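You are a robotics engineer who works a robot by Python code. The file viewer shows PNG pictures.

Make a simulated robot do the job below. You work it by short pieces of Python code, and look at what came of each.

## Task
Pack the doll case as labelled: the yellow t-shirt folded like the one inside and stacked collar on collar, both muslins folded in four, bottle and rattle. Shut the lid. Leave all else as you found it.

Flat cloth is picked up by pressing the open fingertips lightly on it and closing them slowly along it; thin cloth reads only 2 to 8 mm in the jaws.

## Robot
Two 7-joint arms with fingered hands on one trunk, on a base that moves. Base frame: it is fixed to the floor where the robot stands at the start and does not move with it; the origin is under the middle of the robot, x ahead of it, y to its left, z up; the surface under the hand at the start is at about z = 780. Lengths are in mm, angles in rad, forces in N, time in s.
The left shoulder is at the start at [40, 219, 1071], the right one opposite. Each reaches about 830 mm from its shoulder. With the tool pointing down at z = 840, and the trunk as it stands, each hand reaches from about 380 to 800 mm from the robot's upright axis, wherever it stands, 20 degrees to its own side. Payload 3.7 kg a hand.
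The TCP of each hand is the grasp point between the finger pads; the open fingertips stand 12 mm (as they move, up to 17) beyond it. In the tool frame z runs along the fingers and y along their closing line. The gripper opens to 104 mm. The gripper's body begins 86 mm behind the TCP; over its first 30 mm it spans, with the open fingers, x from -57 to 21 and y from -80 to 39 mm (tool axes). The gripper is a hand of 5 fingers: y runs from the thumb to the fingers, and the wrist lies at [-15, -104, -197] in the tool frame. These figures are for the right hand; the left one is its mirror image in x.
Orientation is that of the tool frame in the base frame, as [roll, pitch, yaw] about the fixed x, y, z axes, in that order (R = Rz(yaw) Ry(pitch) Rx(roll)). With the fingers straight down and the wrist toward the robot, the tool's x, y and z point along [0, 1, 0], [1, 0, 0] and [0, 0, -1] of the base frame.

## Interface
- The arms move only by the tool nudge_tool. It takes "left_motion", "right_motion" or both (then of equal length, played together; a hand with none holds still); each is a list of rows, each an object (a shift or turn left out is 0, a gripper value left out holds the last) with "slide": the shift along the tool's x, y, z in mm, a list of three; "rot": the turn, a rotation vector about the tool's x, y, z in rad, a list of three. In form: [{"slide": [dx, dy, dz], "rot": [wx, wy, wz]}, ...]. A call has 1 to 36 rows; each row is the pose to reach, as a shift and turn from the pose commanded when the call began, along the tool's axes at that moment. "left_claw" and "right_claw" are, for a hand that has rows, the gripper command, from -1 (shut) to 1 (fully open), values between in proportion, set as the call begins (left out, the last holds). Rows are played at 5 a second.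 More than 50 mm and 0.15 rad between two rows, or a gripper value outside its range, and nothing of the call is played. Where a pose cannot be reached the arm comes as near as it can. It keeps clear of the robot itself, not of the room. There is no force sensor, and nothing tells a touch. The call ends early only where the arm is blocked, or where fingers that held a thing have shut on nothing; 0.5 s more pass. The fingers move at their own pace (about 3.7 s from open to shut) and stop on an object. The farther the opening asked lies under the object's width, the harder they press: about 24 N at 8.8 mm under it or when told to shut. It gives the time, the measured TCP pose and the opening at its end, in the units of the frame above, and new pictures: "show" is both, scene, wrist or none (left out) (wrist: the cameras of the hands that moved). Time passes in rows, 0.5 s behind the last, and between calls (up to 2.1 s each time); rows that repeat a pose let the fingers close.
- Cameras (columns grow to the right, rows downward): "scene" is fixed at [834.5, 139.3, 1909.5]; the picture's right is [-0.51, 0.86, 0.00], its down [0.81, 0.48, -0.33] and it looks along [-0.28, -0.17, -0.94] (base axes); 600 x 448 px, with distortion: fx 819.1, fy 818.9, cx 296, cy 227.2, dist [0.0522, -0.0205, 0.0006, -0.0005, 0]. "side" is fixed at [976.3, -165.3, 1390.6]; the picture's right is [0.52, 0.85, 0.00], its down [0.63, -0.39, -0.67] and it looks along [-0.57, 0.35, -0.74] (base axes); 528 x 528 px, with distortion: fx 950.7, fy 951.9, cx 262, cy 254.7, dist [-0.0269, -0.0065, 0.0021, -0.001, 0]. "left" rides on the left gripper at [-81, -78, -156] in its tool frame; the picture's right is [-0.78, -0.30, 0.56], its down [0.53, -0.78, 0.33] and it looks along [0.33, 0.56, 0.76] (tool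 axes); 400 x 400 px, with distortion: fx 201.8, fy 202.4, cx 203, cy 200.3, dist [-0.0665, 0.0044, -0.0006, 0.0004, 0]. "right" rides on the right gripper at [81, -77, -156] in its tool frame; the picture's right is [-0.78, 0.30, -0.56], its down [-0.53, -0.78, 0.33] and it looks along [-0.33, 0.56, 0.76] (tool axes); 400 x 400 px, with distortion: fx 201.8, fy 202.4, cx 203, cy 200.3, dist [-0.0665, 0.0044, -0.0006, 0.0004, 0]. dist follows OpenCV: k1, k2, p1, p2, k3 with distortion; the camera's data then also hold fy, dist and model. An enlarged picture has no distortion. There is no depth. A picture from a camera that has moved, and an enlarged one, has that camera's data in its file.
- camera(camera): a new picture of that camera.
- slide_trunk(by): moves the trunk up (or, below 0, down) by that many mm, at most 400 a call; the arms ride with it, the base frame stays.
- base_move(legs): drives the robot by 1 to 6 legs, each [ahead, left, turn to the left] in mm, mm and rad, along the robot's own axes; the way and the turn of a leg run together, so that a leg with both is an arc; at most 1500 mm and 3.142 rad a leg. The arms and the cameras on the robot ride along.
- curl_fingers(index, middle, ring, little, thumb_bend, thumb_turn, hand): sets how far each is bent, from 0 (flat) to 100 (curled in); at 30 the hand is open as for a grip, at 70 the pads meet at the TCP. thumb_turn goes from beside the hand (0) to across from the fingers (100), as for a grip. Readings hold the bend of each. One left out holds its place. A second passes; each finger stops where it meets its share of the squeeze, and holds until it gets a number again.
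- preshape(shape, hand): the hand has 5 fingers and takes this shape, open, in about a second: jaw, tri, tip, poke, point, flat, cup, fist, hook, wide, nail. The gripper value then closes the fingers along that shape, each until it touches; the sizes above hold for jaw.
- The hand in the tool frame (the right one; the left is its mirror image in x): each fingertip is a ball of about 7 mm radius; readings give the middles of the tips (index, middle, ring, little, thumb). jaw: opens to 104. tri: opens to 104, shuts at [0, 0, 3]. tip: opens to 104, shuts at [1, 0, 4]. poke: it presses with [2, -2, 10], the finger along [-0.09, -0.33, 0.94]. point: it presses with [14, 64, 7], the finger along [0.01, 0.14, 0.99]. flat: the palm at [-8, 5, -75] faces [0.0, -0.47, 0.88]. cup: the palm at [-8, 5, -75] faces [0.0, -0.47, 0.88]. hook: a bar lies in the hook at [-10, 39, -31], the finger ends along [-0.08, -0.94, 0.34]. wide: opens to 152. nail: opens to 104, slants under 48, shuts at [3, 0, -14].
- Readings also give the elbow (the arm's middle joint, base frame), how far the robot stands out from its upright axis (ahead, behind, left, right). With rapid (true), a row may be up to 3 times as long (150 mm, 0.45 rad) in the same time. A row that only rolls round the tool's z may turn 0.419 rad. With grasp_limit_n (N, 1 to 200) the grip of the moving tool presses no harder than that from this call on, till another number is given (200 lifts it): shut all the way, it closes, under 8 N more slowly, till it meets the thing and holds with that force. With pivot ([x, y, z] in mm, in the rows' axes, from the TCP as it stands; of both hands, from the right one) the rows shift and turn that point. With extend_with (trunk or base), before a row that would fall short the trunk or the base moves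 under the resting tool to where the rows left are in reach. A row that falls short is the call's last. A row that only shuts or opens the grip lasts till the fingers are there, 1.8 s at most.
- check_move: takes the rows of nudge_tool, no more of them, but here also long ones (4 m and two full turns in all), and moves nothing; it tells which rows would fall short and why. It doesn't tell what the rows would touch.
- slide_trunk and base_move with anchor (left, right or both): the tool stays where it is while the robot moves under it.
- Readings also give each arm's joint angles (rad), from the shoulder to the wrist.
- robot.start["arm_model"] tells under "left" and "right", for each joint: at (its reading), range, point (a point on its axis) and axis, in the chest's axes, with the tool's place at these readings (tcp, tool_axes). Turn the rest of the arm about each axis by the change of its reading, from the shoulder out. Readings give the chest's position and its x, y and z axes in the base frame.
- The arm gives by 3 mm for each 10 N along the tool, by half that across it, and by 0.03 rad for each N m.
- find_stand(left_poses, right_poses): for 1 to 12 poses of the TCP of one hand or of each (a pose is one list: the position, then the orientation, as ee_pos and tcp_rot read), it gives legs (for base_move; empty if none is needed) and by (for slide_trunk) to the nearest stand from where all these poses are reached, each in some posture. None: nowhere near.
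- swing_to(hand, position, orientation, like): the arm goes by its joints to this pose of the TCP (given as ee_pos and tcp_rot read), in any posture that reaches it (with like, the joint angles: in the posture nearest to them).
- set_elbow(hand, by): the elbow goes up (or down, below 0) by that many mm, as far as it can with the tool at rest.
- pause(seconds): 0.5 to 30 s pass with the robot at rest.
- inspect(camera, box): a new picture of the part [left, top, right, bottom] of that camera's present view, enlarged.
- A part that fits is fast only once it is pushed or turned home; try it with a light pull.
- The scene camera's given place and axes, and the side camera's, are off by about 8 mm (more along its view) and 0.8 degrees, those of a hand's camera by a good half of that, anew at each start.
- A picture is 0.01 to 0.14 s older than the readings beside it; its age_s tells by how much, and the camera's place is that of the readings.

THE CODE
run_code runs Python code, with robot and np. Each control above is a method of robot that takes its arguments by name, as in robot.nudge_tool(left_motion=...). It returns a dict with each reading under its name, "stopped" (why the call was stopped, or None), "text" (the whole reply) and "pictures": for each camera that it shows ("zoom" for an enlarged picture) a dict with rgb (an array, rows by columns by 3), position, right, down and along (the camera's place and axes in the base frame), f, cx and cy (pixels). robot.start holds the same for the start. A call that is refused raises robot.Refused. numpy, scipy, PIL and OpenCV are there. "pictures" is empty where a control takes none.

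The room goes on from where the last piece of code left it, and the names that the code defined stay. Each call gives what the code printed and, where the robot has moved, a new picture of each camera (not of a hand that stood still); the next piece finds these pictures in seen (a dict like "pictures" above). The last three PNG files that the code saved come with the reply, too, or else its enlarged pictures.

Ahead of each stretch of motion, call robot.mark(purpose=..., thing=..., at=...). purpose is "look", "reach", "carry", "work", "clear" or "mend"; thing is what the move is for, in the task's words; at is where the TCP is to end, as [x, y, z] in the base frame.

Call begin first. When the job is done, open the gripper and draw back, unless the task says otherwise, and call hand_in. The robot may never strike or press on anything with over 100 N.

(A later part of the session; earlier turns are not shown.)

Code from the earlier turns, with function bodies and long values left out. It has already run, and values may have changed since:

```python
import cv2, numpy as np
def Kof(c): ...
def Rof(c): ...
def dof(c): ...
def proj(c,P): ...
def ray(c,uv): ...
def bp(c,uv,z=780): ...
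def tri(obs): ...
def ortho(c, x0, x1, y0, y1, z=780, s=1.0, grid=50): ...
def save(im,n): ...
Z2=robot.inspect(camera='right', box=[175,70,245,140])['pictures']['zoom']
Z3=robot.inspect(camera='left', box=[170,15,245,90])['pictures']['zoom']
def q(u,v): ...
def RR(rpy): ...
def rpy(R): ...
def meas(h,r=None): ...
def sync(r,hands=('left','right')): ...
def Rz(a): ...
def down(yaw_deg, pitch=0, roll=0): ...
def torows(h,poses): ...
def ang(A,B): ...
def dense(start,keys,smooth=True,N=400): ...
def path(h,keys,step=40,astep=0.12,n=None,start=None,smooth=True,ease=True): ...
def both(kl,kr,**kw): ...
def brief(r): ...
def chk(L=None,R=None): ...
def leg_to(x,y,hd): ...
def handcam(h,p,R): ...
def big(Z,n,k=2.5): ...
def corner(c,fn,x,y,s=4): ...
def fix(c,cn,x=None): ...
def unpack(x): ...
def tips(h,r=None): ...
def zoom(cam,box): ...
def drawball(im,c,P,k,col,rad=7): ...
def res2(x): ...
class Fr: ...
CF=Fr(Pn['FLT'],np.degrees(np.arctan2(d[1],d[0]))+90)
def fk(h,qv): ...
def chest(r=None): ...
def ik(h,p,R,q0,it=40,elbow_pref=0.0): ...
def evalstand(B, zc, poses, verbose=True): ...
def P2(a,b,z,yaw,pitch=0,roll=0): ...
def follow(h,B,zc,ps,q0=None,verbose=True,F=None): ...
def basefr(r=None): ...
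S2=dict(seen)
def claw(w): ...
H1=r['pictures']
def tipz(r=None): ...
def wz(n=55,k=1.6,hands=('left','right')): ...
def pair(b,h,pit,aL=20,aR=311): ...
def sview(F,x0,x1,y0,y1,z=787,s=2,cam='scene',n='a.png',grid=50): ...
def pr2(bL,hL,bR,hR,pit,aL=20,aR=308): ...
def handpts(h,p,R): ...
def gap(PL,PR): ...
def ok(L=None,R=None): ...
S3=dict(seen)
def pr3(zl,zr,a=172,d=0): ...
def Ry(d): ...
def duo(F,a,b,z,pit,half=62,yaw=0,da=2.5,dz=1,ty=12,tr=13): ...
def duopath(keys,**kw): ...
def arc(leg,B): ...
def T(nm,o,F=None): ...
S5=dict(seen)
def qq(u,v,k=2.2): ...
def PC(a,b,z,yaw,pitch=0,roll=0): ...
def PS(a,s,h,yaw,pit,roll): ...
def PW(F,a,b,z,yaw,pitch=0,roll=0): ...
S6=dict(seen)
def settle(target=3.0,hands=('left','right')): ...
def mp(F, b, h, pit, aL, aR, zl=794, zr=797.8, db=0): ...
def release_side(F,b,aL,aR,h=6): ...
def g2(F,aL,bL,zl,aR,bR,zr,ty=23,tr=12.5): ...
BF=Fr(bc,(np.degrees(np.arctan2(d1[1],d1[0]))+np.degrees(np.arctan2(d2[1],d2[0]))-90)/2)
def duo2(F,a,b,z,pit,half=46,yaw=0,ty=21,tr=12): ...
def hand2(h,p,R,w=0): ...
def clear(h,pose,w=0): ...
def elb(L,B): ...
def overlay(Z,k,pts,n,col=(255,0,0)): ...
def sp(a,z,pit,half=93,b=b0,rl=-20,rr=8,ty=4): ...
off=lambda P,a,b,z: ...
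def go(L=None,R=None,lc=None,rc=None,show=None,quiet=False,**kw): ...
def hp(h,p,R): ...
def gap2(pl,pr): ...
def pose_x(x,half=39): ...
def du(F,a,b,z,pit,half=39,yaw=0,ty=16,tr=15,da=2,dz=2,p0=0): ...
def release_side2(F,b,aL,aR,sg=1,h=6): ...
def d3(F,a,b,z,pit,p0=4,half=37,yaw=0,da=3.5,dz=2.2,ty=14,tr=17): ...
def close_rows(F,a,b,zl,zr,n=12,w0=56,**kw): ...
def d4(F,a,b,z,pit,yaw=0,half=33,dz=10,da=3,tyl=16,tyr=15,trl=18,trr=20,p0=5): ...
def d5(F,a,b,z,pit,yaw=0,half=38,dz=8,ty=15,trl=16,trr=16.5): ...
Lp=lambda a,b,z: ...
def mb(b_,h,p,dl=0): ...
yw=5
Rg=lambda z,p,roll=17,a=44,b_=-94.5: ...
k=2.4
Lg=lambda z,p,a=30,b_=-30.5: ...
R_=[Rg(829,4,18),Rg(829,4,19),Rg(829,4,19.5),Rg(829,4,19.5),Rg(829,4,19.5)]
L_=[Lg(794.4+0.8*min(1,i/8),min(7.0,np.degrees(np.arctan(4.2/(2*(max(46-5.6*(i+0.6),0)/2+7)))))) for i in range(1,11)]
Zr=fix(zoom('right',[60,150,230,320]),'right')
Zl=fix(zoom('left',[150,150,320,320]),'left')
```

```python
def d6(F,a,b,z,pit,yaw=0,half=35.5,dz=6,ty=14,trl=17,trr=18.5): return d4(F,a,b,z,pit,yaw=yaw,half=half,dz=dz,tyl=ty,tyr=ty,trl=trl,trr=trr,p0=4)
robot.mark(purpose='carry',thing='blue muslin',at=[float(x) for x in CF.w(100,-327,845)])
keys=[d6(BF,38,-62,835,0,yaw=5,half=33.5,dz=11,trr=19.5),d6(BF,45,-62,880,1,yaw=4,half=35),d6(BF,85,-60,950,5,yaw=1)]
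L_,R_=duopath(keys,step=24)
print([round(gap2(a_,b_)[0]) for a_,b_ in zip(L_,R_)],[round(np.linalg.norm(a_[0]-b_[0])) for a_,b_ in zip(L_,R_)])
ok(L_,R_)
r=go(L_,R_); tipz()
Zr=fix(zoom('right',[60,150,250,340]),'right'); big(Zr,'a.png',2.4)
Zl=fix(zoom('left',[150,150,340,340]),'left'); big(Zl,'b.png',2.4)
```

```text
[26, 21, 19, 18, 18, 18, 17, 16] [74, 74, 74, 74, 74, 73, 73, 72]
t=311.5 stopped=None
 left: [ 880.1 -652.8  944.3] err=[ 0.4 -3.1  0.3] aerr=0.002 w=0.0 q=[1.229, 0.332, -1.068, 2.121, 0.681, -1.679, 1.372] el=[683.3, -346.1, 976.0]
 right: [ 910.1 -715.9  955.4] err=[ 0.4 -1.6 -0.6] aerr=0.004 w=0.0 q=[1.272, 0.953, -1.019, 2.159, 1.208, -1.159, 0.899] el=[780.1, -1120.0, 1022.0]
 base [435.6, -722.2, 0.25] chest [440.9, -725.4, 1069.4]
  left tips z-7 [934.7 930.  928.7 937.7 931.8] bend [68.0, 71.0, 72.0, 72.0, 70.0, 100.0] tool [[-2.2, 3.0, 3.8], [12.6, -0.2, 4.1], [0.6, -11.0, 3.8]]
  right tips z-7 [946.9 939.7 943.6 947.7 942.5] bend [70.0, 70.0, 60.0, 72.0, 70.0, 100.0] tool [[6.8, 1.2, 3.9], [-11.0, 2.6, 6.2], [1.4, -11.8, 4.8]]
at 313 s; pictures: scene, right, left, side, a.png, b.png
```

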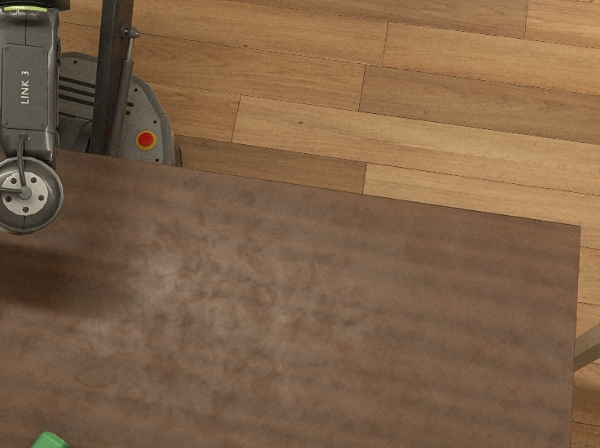

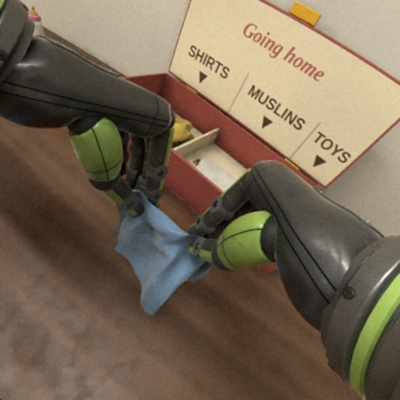

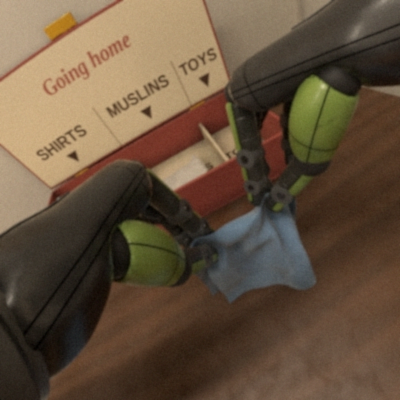

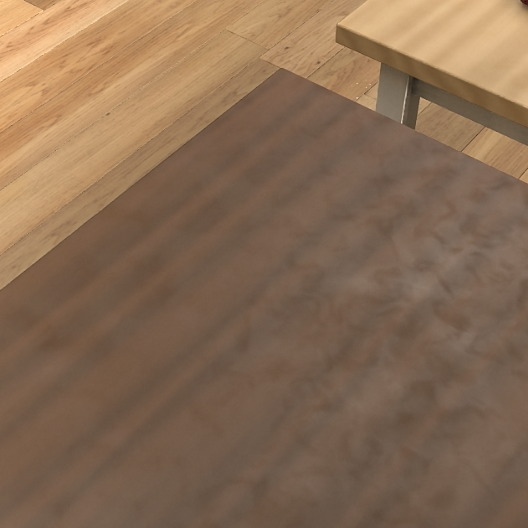

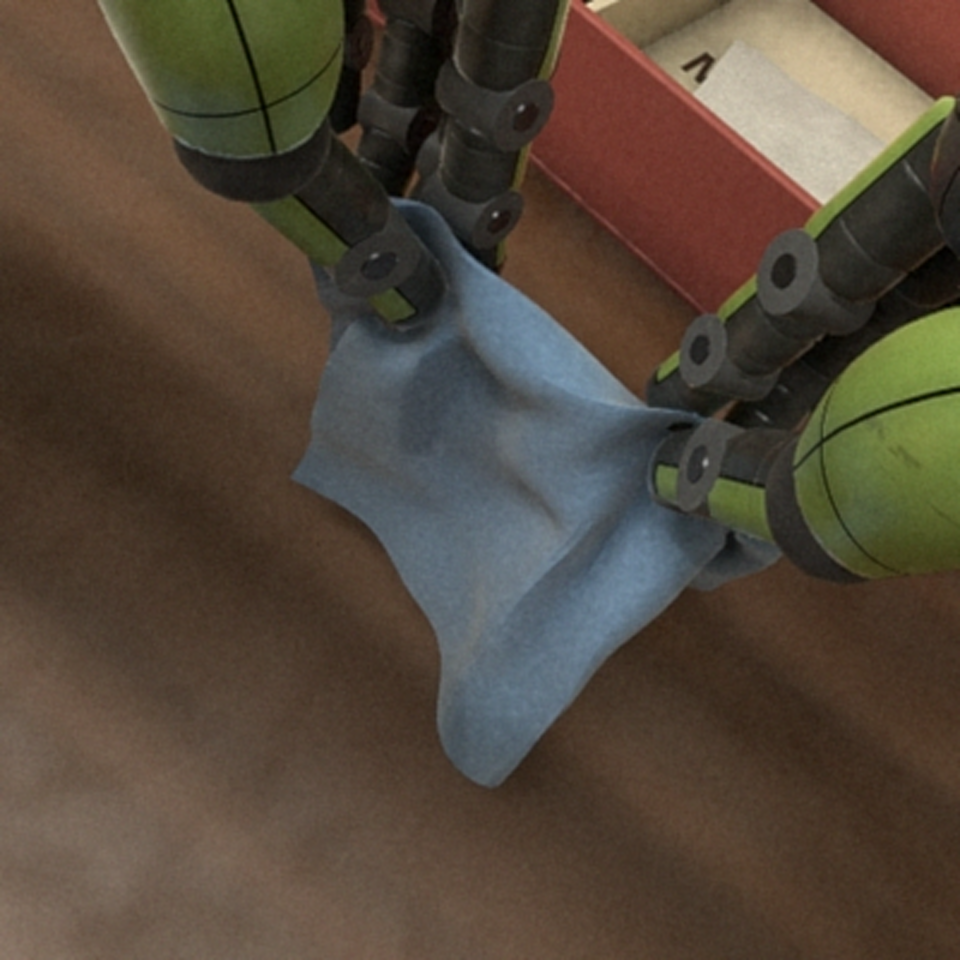

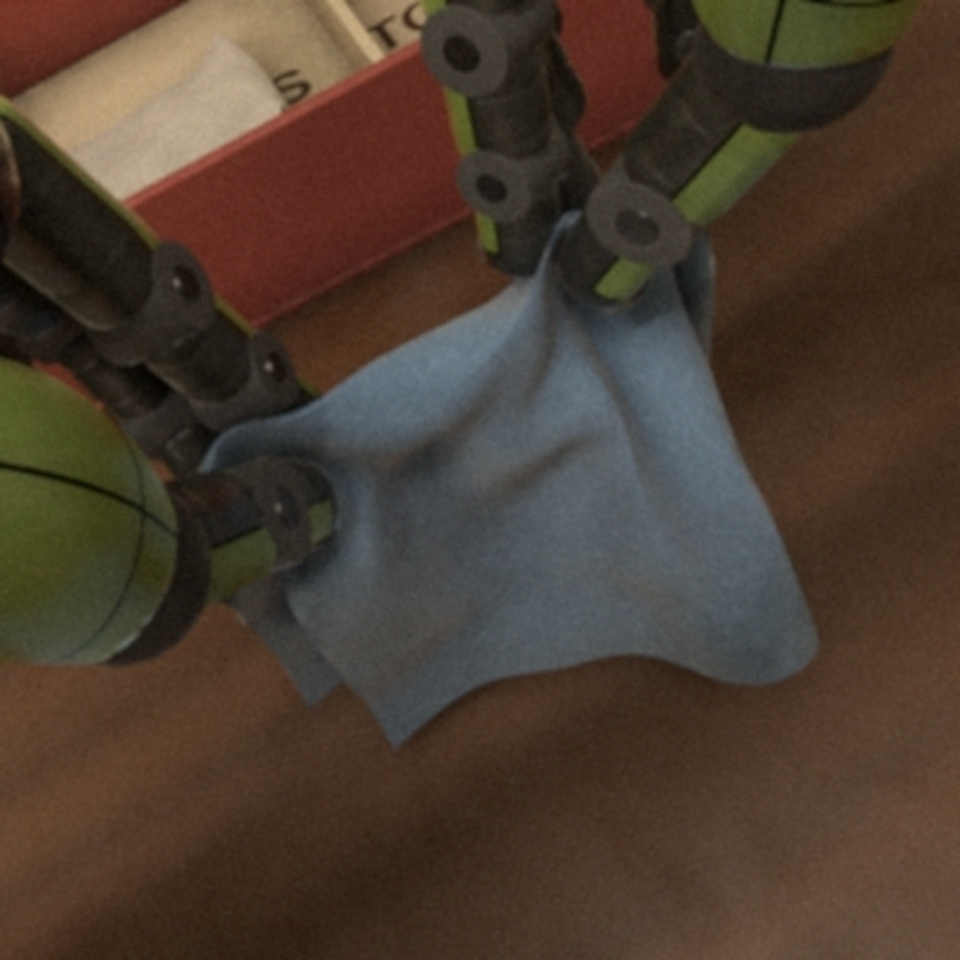

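```python
keys=[d6(BF,175,-45,1010,12,yaw=-4),d6(CF,45,-332,1028,20,half=36.5,trl=16.5,trr=17.5),d6(CF,130,-326,1005,30,half=36.5,trl=16.5,trr=17.5),d6(CF,186,-324,960,39,half=36.5,trl=16.5,trr=17.5),d6(CF,193,-324,926,45,half=36.5,trl=16.5,trr=17.5),d6(CF,178,-324,911,45,half=36.5,trl=16.5,trr=17.5)]
L_,R_=duopath(keys,step=32,astep=0.09)
print(len(L_),[round(gap2(a_,b_)[0]) for a_,b_ in zip(L_,R_)],[min(clear('left',a_)[1],clear('right',b_)[1]) for a_,b_ in zip(L_,R_)])
print([CF.l(a_[0]).round().tolist() for a_ in L_[3:9]])
ok(L_,R_)
r=go(L_,R_); tipz()
Zr=fix(zoom('right',[50,140,270,360]),'right'); big(Zr,'a.png',2.4)
Zl=fix(zoom('left',[140,140,360,360]),'left'); big(Zl,'b.png',2.4)
```

```text
15 [16, 16, 16, 16, 15, 14, 13, 13, 13, 13, 13, 13, 13, 13, 13] [127, 130, 130, 126, 126, 129, 133, 134, 107, 81, 56, 34, 22, 22, 35]
[[-66.0, -315.0, 1004.0], [-35.0, -308.0, 1012.0], [-5.0, -302.0, 1018.0], [27.0, -298.0, 1022.0], [58.0, -294.0, 1021.0], [90.0, -292.0, 1015.0]]
t=316.7 stopped=None
 left: [1198.  -532.2  906.9] err=[ 1.4 -1.6  0.1] aerr=0.004 w=0.0 q=[1.122, 0.103, -0.86, 0.834, 0.513, -0.229, 0.305] el=[700.8, -413.0, 945.2]
 right: [1208.4 -604.5  914.9] err=[ 0.3 -1.7 -0.3] aerr=0.003 w=0.0 q=[1.093, 0.312, -0.927, 1.063, 0.237, -0.328, 0.724] el=[822.0, -937.0, 940.0]
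 base [435.6, -722.2, 0.25] chest [442.1, -724.6, 1070.3]
  left tips z-7 [901.  896.  897.7 908.7 890.9] bend [66.0, 72.0, 72.0, 72.0, 70.0, 100.0] tool [[-1.2, 6.5, 5.5], [10.0, -1.6, 3.8], [-1.2, -8.9, 3.6]]
  right tips z-7 [907.1 905.3 917.2 915.2 897. ] bend [70.0, 71.0, 66.0, 72.0, 70.0, 100.0] tool [[9.4, 2.3, 4.1], [-11.6, 1.6, 5.0], [0.8, -10.2, 5.1]]
at 318 s; pictures: scene, right, left, side, a.png, b.png
```

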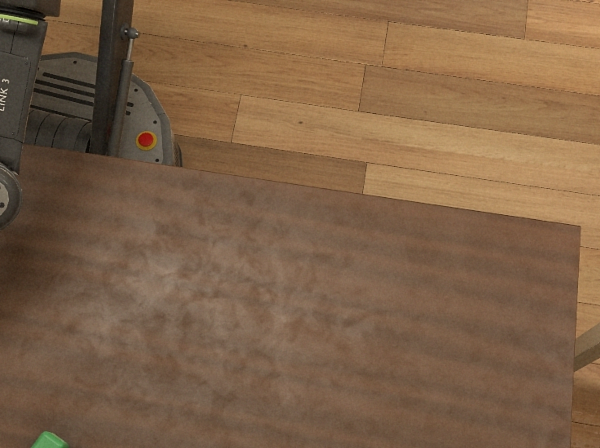

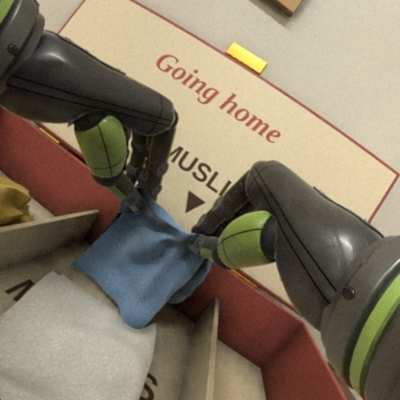

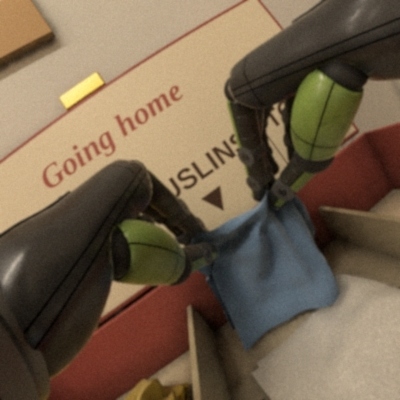

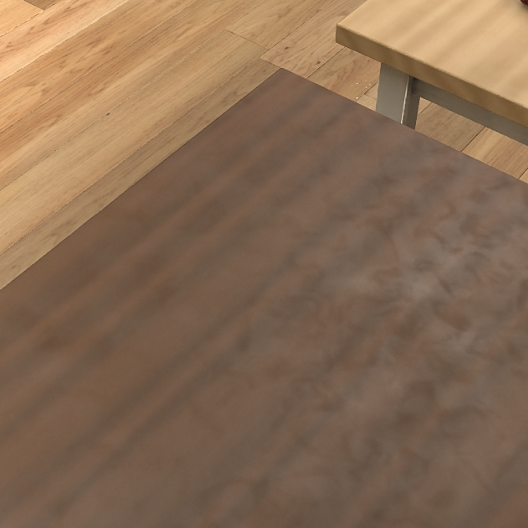

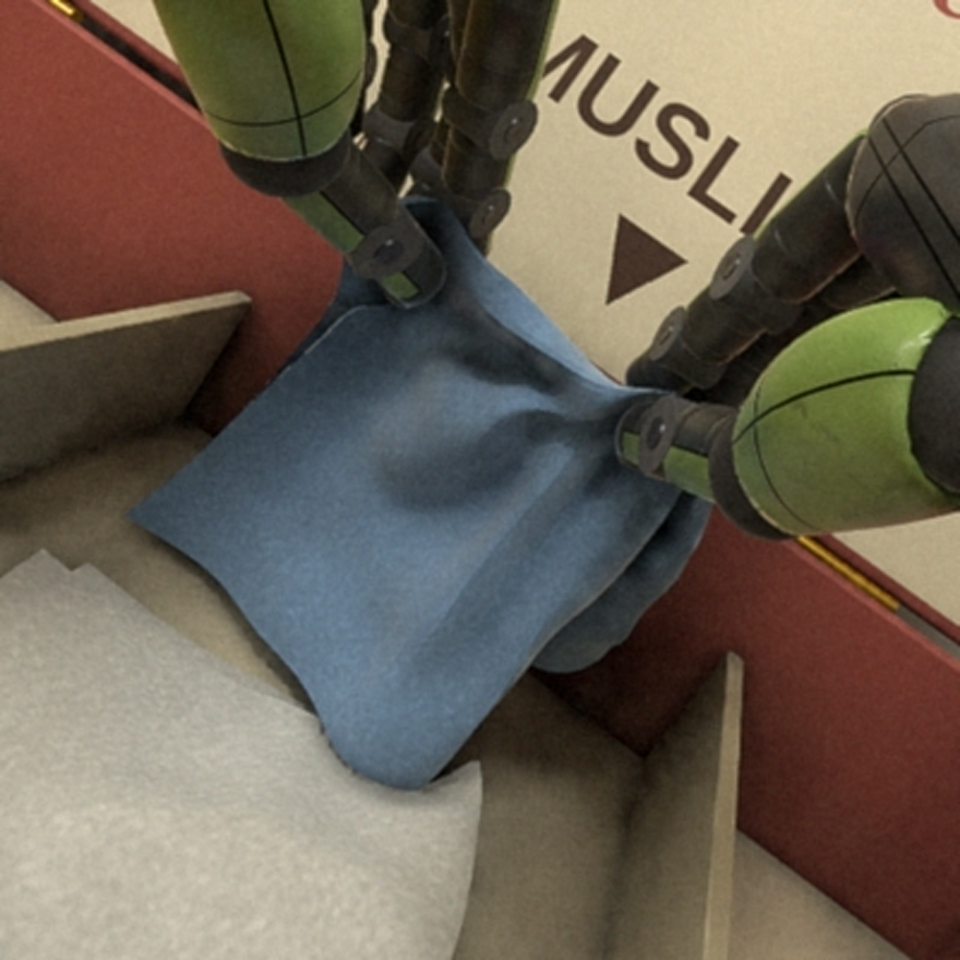

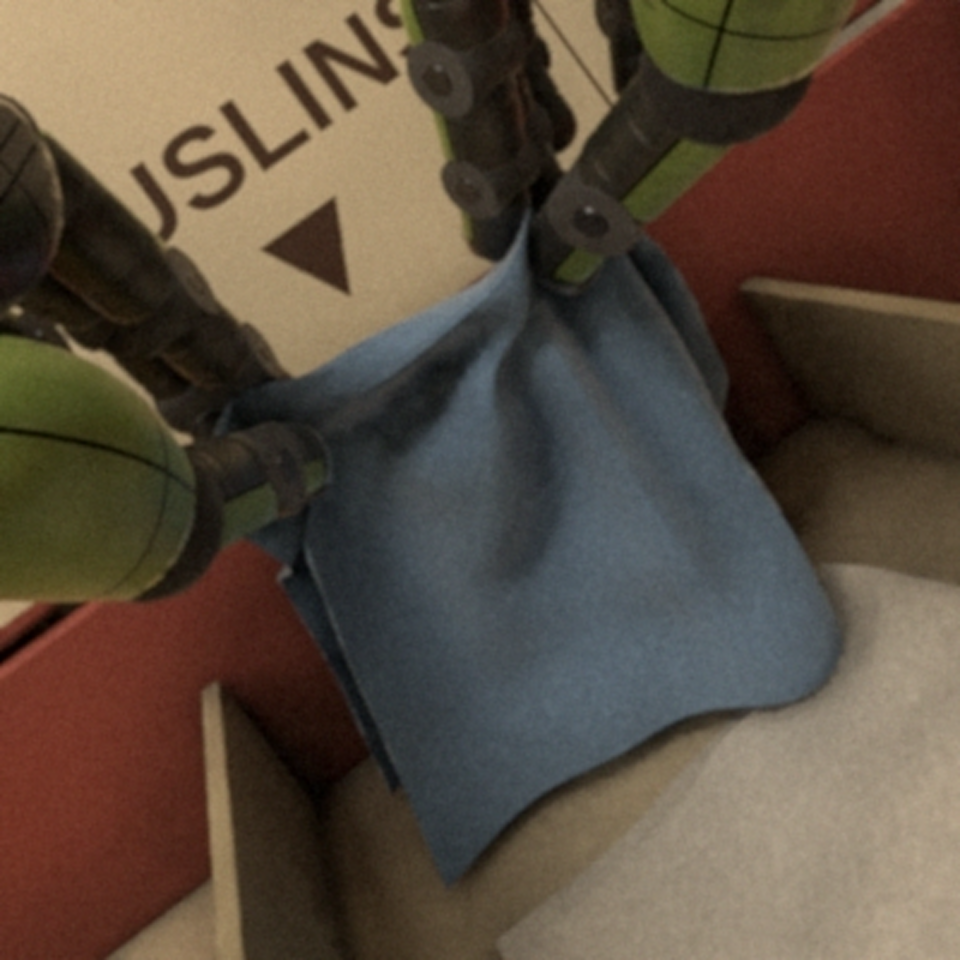

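```python
def d7(a,z,p,dz=5,half=36.5): return d6(CF,a,-324,z,p,half=half,dz=dz,trl=16.5,trr=17.5)
keys=[d7(160,903,43,6),d7(140,893,38,6),d7(120,878,31),d7(104,862,23),d7(93,848,15),d7(88,840,10)]
L_,R_=duopath(keys,step=14,astep=0.08)
print(len(L_),[min(clear('left',a_)[1],clear('right',b_)[1]) for a_,b_ in zip(L_,R_)])
assert min(min(clear('left',a_)[1],clear('right',b_)[1]) for a_,b_ in zip(L_,R_))>=5
ok(L_,R_)
r=go(L_,R_); tipz()
Zr=fix(zoom('right',[60,120,280,340]),'right'); big(Zr,'a.png',2.4)
Zl=fix(zoom('left',[120,120,340,340]),'left'); big(Zl,'b.png',2.4)
```

```text
11 [37, 36, 37, 36, 34, 28, 22, 16, 13, 10, 9]
t=321.0 stopped=None
 left: [1105.6 -550.4  834.9] err=[ 0.7 -1.9 -0.2] aerr=0.005 w=0.0 q=[1.08, 0.18, -0.834, 1.086, 0.759, -0.913, 0.382] el=[687.1, -391.1, 933.9]
 right: [1123.4 -620.2  844.6] err=[ 0.3 -0.9 -0.3] aerr=0.006 w=0.0 q=[1.168, 0.408, -1.061, 1.222, 0.864, -0.846, 0.621] el=[829.0, -963.9, 962.0]
 base [435.6, -722.2, 0.25] chest [442.2, -724.5, 1069.6]
  left tips z-7 [825.1 821.1 820.1 829.8 822.4] bend [66.0, 72.0, 72.0, 72.0, 70.0, 100.0] tool [[-2.1, 6.4, 5.1], [10.3, -1.5, 4.2], [-1.6, -8.6, 4.1]]
  right tips z-7 [834.9 830.3 834.5 838.6 831.8] bend [68.0, 71.0, 67.0, 72.0, 70.0, 100.0] tool [[3.1, 4.4, 4.8], [-11.7, 2.2, 5.2], [-0.5, -7.1, 4.3]]
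at 321 s; pictures: scene, right, left, side, a.png, b.png
```

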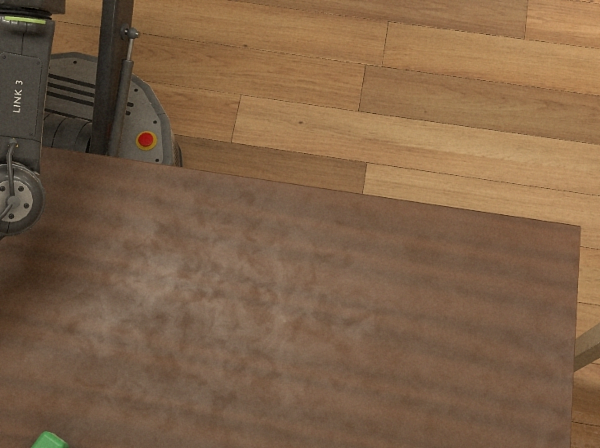

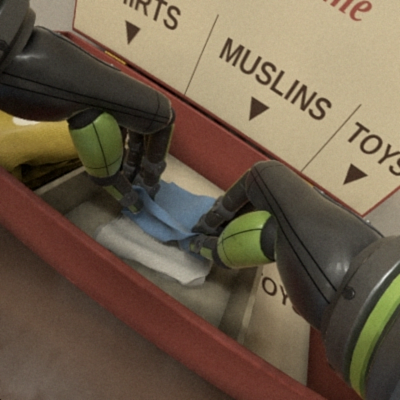

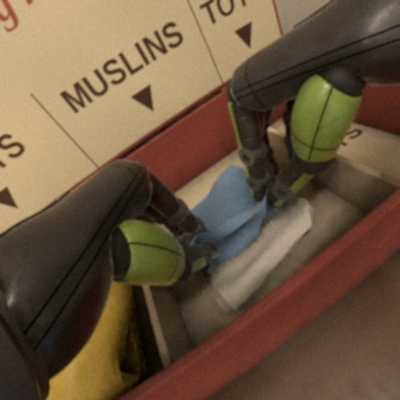

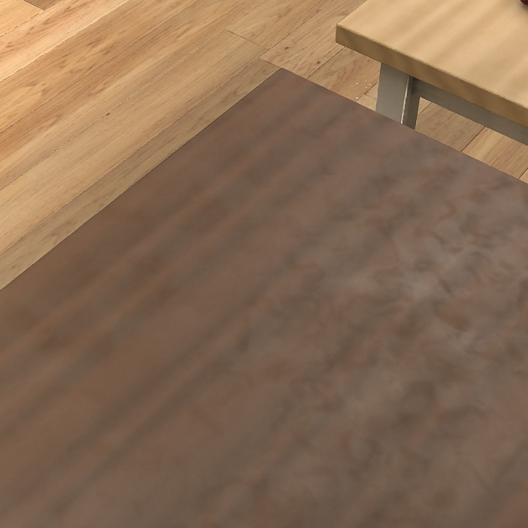

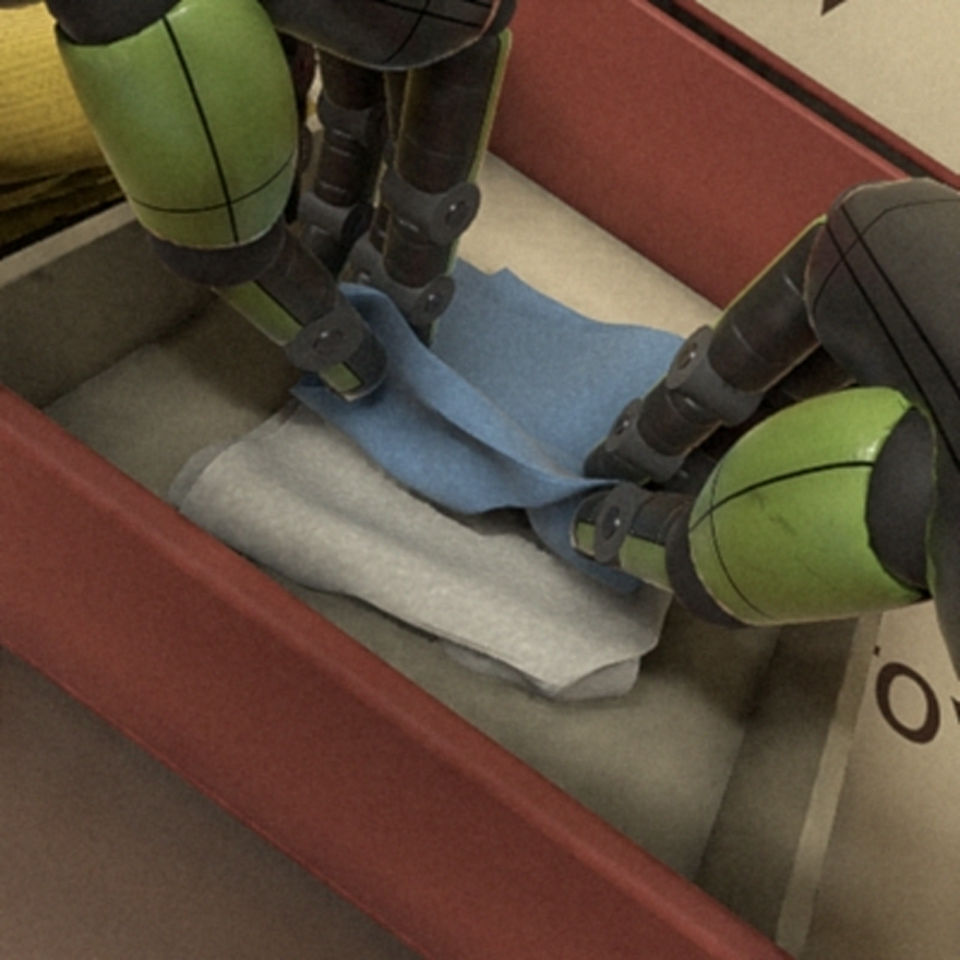

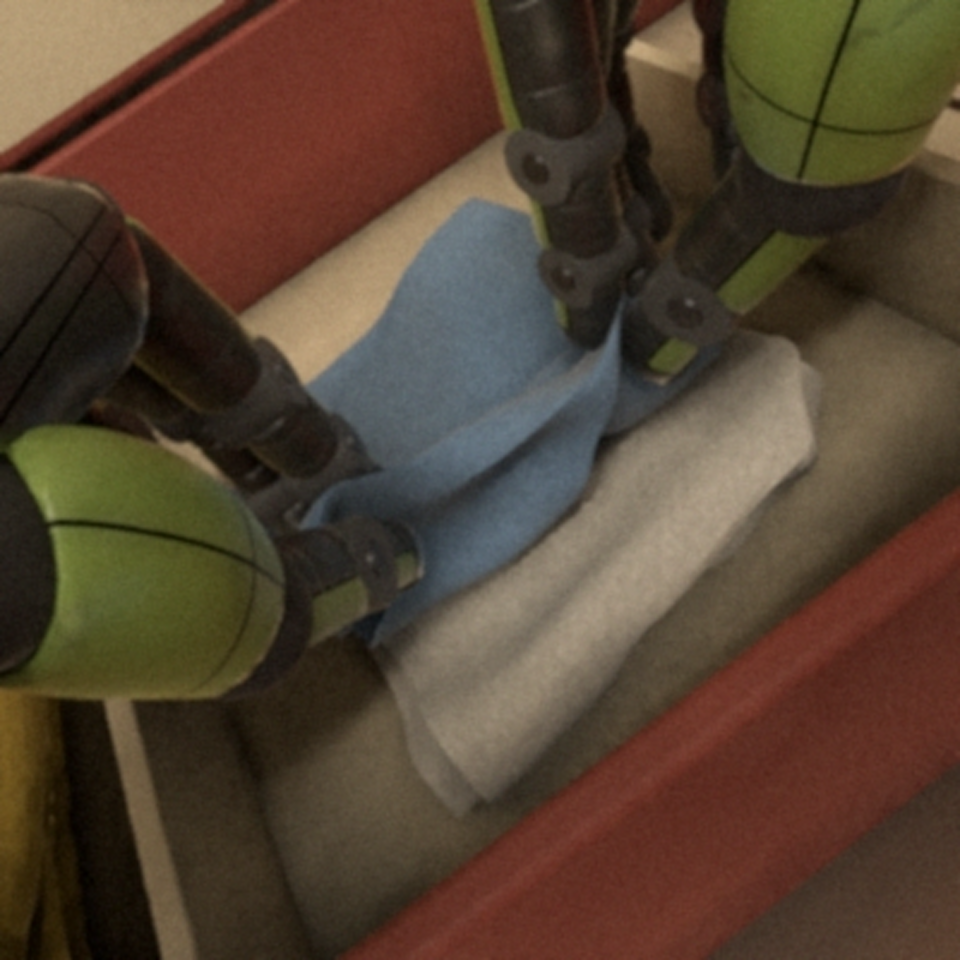

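```python
rel=[d7(a_,z_,p,half=hf) for a_,z_,p,hf in ((87,840,9,36.5),(86,841,8,36.5),(85,844,8,37),(82,850,8,38),(77,861,9,39),(71,876,10,40),(65,895,10,42),(60,917,10,45),(55,937,10,48))]
c2=[(clear('left',k_[0],w),clear('right',k_[1],w)) for k_,w in zip(rel,(6,12,18,24,28,28,28,28,28))]; print(c2)
assert min(x[1] for c in c2 for x in c)>=4
robot.mark(purpose='clear',thing='blue muslin',at=[float(x) for x in rel[-1][0][0]])
L_=[k_[0] for k_ in rel]; R_=[k_[1] for k_ in rel]; ok(L_,R_)
r=go(L_,R_,lc=claw(28),rc=claw(28))
Zr=fix(zoom('right',[90,160,270,340]),'right'); big(Zr,'a.png',2.4)
Zl=fix(zoom('left',[140,160,320,340]),'left'); big(Zl,'b.png',2.4)
save(np.hstack([ortho(CF.cam(Zl),20,230,-430,-220,z=812,s=2.8,grid=25),ortho(CF.cam(Zr),20,230,-430,-220,z=820,s=2.8,grid=25)]),'c.png')
```

```text
[(('front', 9), ('d2', 16)), (('front', 9), ('d2', 17)), (('front', 9), ('front', 17)), (('front', 8), ('front', 16)), (('front', 7), ('front', 17)), (('front', 11), ('front', 20)), (('front', 18), ('front', 28)), (('front', 32), ('front', 43)), (('front', 46), ('front', 57))]
t=323.3 stopped=None
 left: [1071.1 -545.5  932.1] err=[ 0.7 -2.   0. ] aerr=0.005 w=29.1 q=[1.182, 0.271, -0.805, 1.33, 0.806, -1.157, 0.494] el=[687.8, -360.9, 966.1]
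 right: [1093.7 -638.9  941.9] err=[ 0.8 -2.  -0. ] aerr=0.005 w=28.8 q=[1.292, 0.503, -1.016, 1.44, 0.93, -1.075, 0.702] el=[836.1, -991.1, 1001.1]
 base [435.6, -722.2, 0.25] chest [441.7, -724.6, 1069.5]
at 323 s; pictures: scene, right, left, side, a.png, b.png, c.png
```

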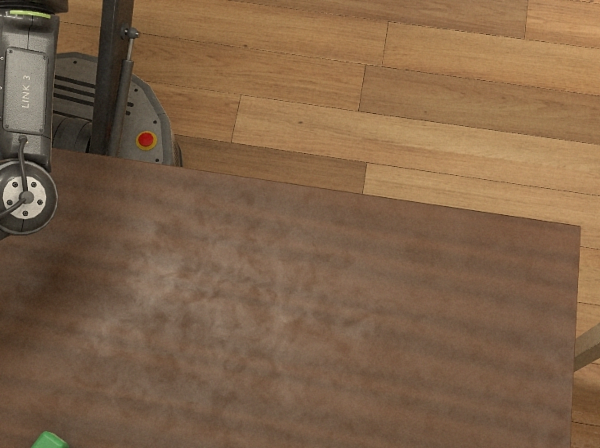

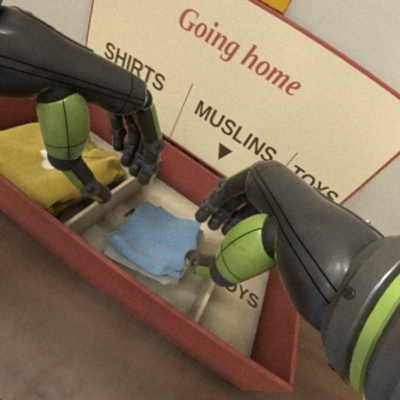

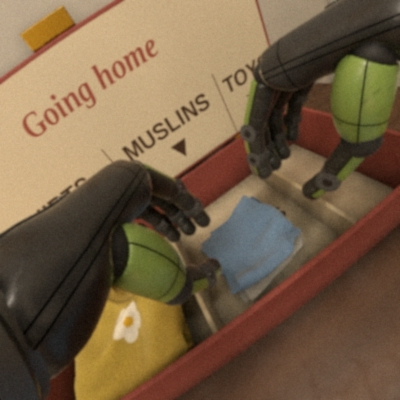

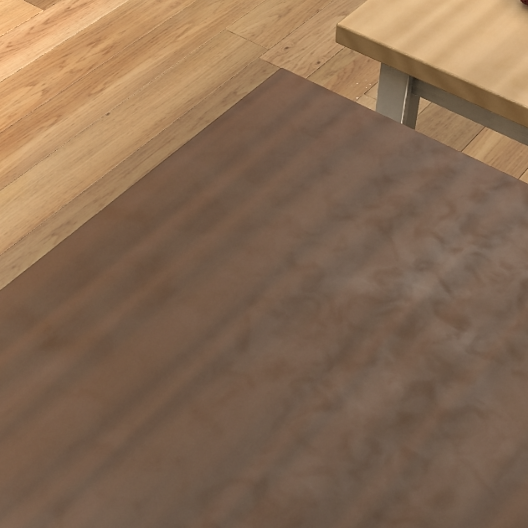

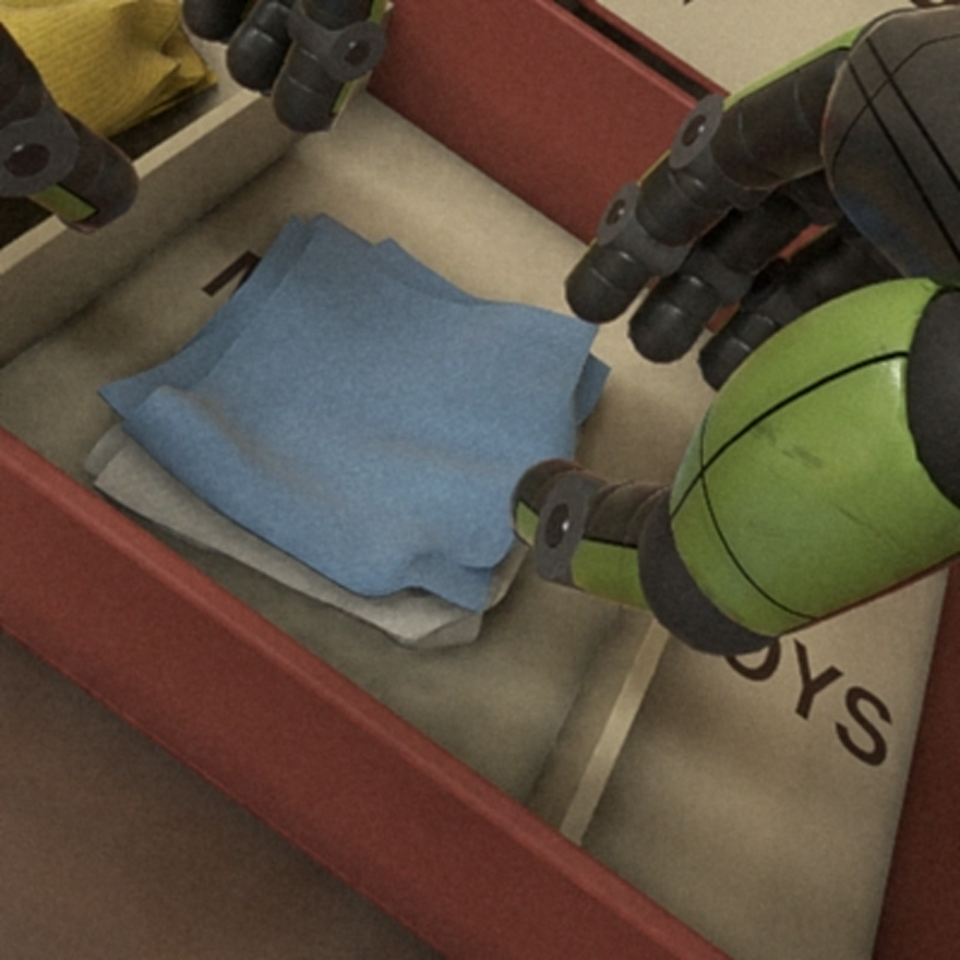

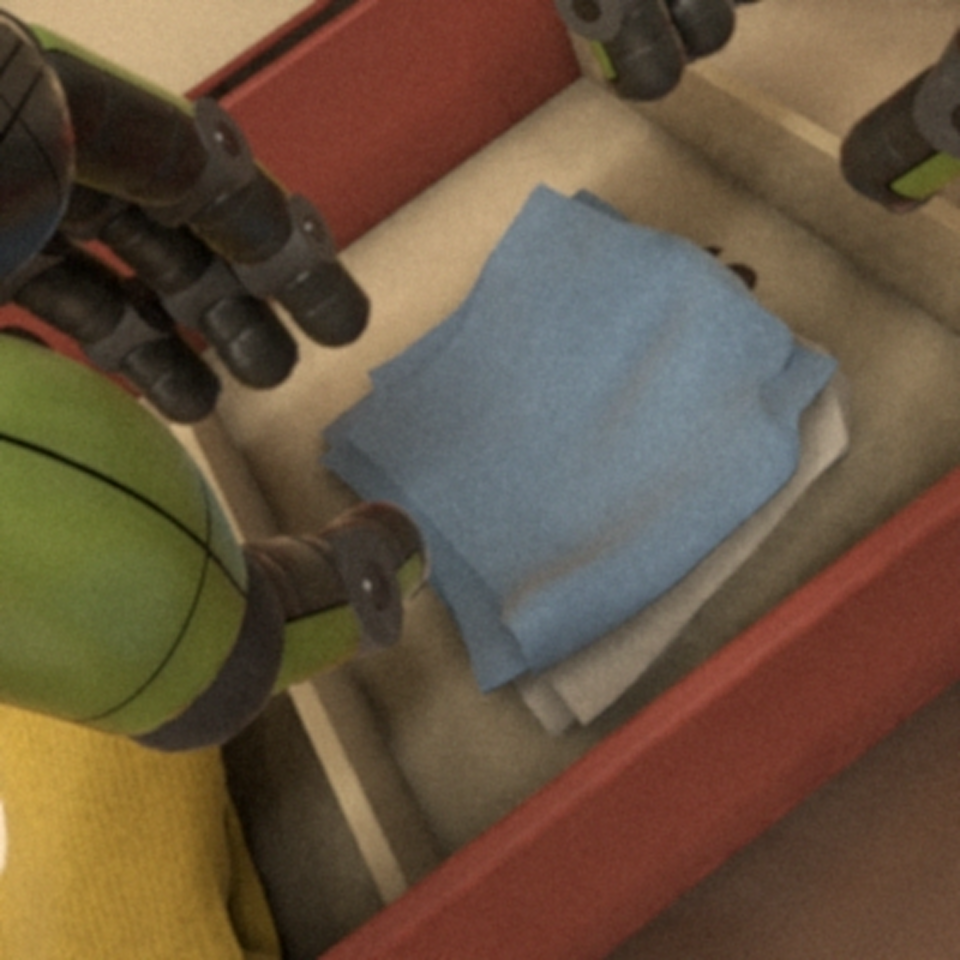

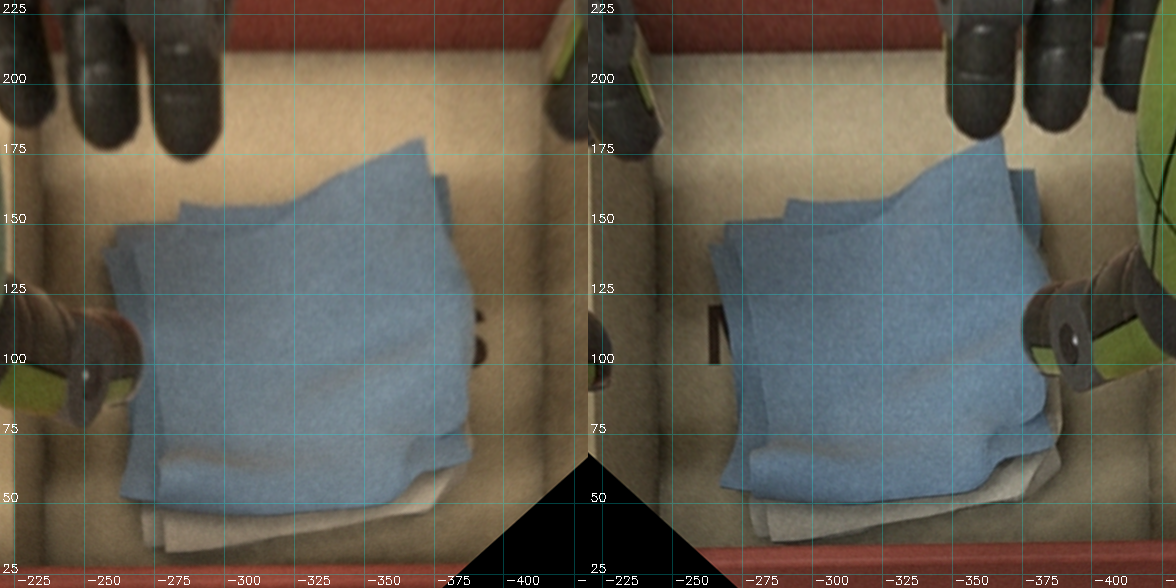

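```python
names=[n for n,v in globals().items() if isinstance(v,dict) and ('rgb' in v or any(isinstance(x,dict) and 'rgb' in x for x in v.values()))]
print(names)
PB=np.array([960,150,840.]); PR=np.array([955,-150,800.])
views=[]
for n in names:
    v=globals()[n]
    items=[(n,v)] if 'rgb' in v else [(n+'.'+k_,x) for k_,x in v.items() if isinstance(x,dict) and 'rgb' in x]
    for nm,c in items:
        try:
            H,W=c['rgb'].shape[:2]
            for on,P in (('bottle',PB),('rattle',PR)):
                u=proj(c,P)[0]
                if 8<u[0]<W-8 and 8<u[1]<H-8: views.append((on,nm,c,u,np.linalg.norm(P-np.array(c['position']))))
        except Exception as e: pass
for v in views: print(v[0],v[1],v[3].round(),round(v[4]),round(v[2]['f']),np.round(v[2]['position']))
```

```text
['seen', 'S0', 'Z1', 'Z2', 'Z3', 'Z4', 'sc', 'sd', 'rc', 'Z5', 'Z6', 'Z7', 'S1', 'c', 'C1', 'Zc', 'Zd', 'Ze', 'Zf', 'Zg', 'Zh', 'Z', 'Cc', 'S2', 'Zs', 'H1', 'S3', 'scn', 'r0', 'r1', 'r2', 'cl', 'cr', 'S4', 'zc', 'S5', 'Za', 'Zb', 'za', 'zb', 'z0', 'S6', 'S7', 'cl6', 'cr6', 'Zr', 'Zl0', 'Zl', 'Zr2', 'Zr3']
rattle S0.right [207.  95.] 672 202 [ 375. -111. 1137.]
bottle S0.left [208.  45.] 559 202 [ 450.  203. 1063.]
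rattle Z2 [183. 149.] 672 1100 [ 375. -111. 1137.]
bottle Z3 [200. 167.] 559 956 [ 450.  203. 1063.]
rattle rc [207.  95.] 672 202 [ 375. -111. 1137.]
bottle S1.right [167.  54.] 617 202 [ 520. -166. 1137.]
rattle S1.right [225. 159.] 550 202 [ 520. -166. 1137.]
bottle Z [291.  35.] 775 437 [ 617. -509. 1060.]
rattle Z [370. 246.] 557 437 [ 617. -509. 1060.]
bottle S2.right [256. 254.] 419 202 [ 785. -114. 1114.]
bottle H1.right [332. 246.] 335 202 [ 780. -102.  969.]
rattle H1.left [ 57. 234.] 531 202 [457. -80. 971.]
bottle S3.right [207.  74.] 486 202 [ 630. -151. 1031.]
rattle S3.right [287. 200.] 399 202 [ 630. -151. 1031.]
bottle S3.left [152. 109.] 467 202 [ 566.  -11. 1033.]
rattle S3.left [303.  65.] 474 202 [ 566.  -11. 1033.]
rattle r0 [206.  95.] 674 202 [ 374. -112. 1139.]
bottle r1 [166.  53.] 620 202 [ 520. -168. 1139.]
rattle r1 [224. 159.] 552 202 [ 520. -168. 1139.]
rattle cr [75. 27.] 661 202 [ 775. -745. 1025.]
rattle S5.left [186. 351.] 397 202 [ 956. -328. 1154.]
rattle S6.right [67. 69.] 486 202 [ 875. -508. 1120.]
bottle S6.left [ 74. 274.] 530 202 [ 819. -252. 1154.]
rattle S6.left [209. 243.] 393 202 [ 819. -252. 1154.]
rattle S7.right [ 16. 100.] 653 202 [ 842. -686. 1157.]
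rattle cr6 [15. 99.] 656 202 [ 841. -688. 1158.]
rattle Zl0 [ 75. 112.] 623 346 [ 577. -337. 1259.]
at 323 s; pictures: none, as the robot has not moved
```

```python
def crop(c,P,half_mm=90,out=450):
    u=proj(c,P)[0]; d=np.linalg.norm(P-np.array(c['position'])); n=half_mm*c['f']/d*1.25; k=out/(2*n)
    M=np.array([[k,0,out/2-k*u[0]],[0,k,out/2-k*u[1]]]); im=cv2.warpAffine(c['rgb'],M,(out,out),flags=cv2.INTER_CUBIC)
    return im,(lambda x,y:((x-M[0,2])/k,(y-M[1,2])/k))
VB={'Z3':fix(Z3,'left'),'S2r':fix(S2['right'],'right'),'H1r':fix(H1['right'],'right'),'S3l':fix(S3['left'],'left'),'S3r':fix(S3['right'],'right'),'S6l':fix(S6['left'],'left')}
VR={'Z2':fix(Z2,'right'),'S3r':fix(S3['right'],'right'),'S5l':fix(S5['left'],'left'),'S6l':fix(S6['left'],'left'),'S3l':fix(S3['left'],'left'),'sc':fix(robot.camera(camera='scene')['pictures']['scene'],'scene')}
CB={n:crop(c,PB,out=400) for n,c in VB.items()}; CR={n:crop(c,PR,out=400) for n,c in VR.items()}
def sheet(C,n):
    ims=[]
    for nm,(im,_) in C.items():
        im=im.copy(); cv2.putText(im,nm,(5,20),0,0.6,(255,255,0),2); ims.append(im)
    save(np.vstack([np.hstack(ims[:3]),np.hstack(ims[3:])]),n)
sheet(CB,'a.png'); sheet(CR,'b.png')
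```

```text
at 323 s; pictures: a.png, b.png
```

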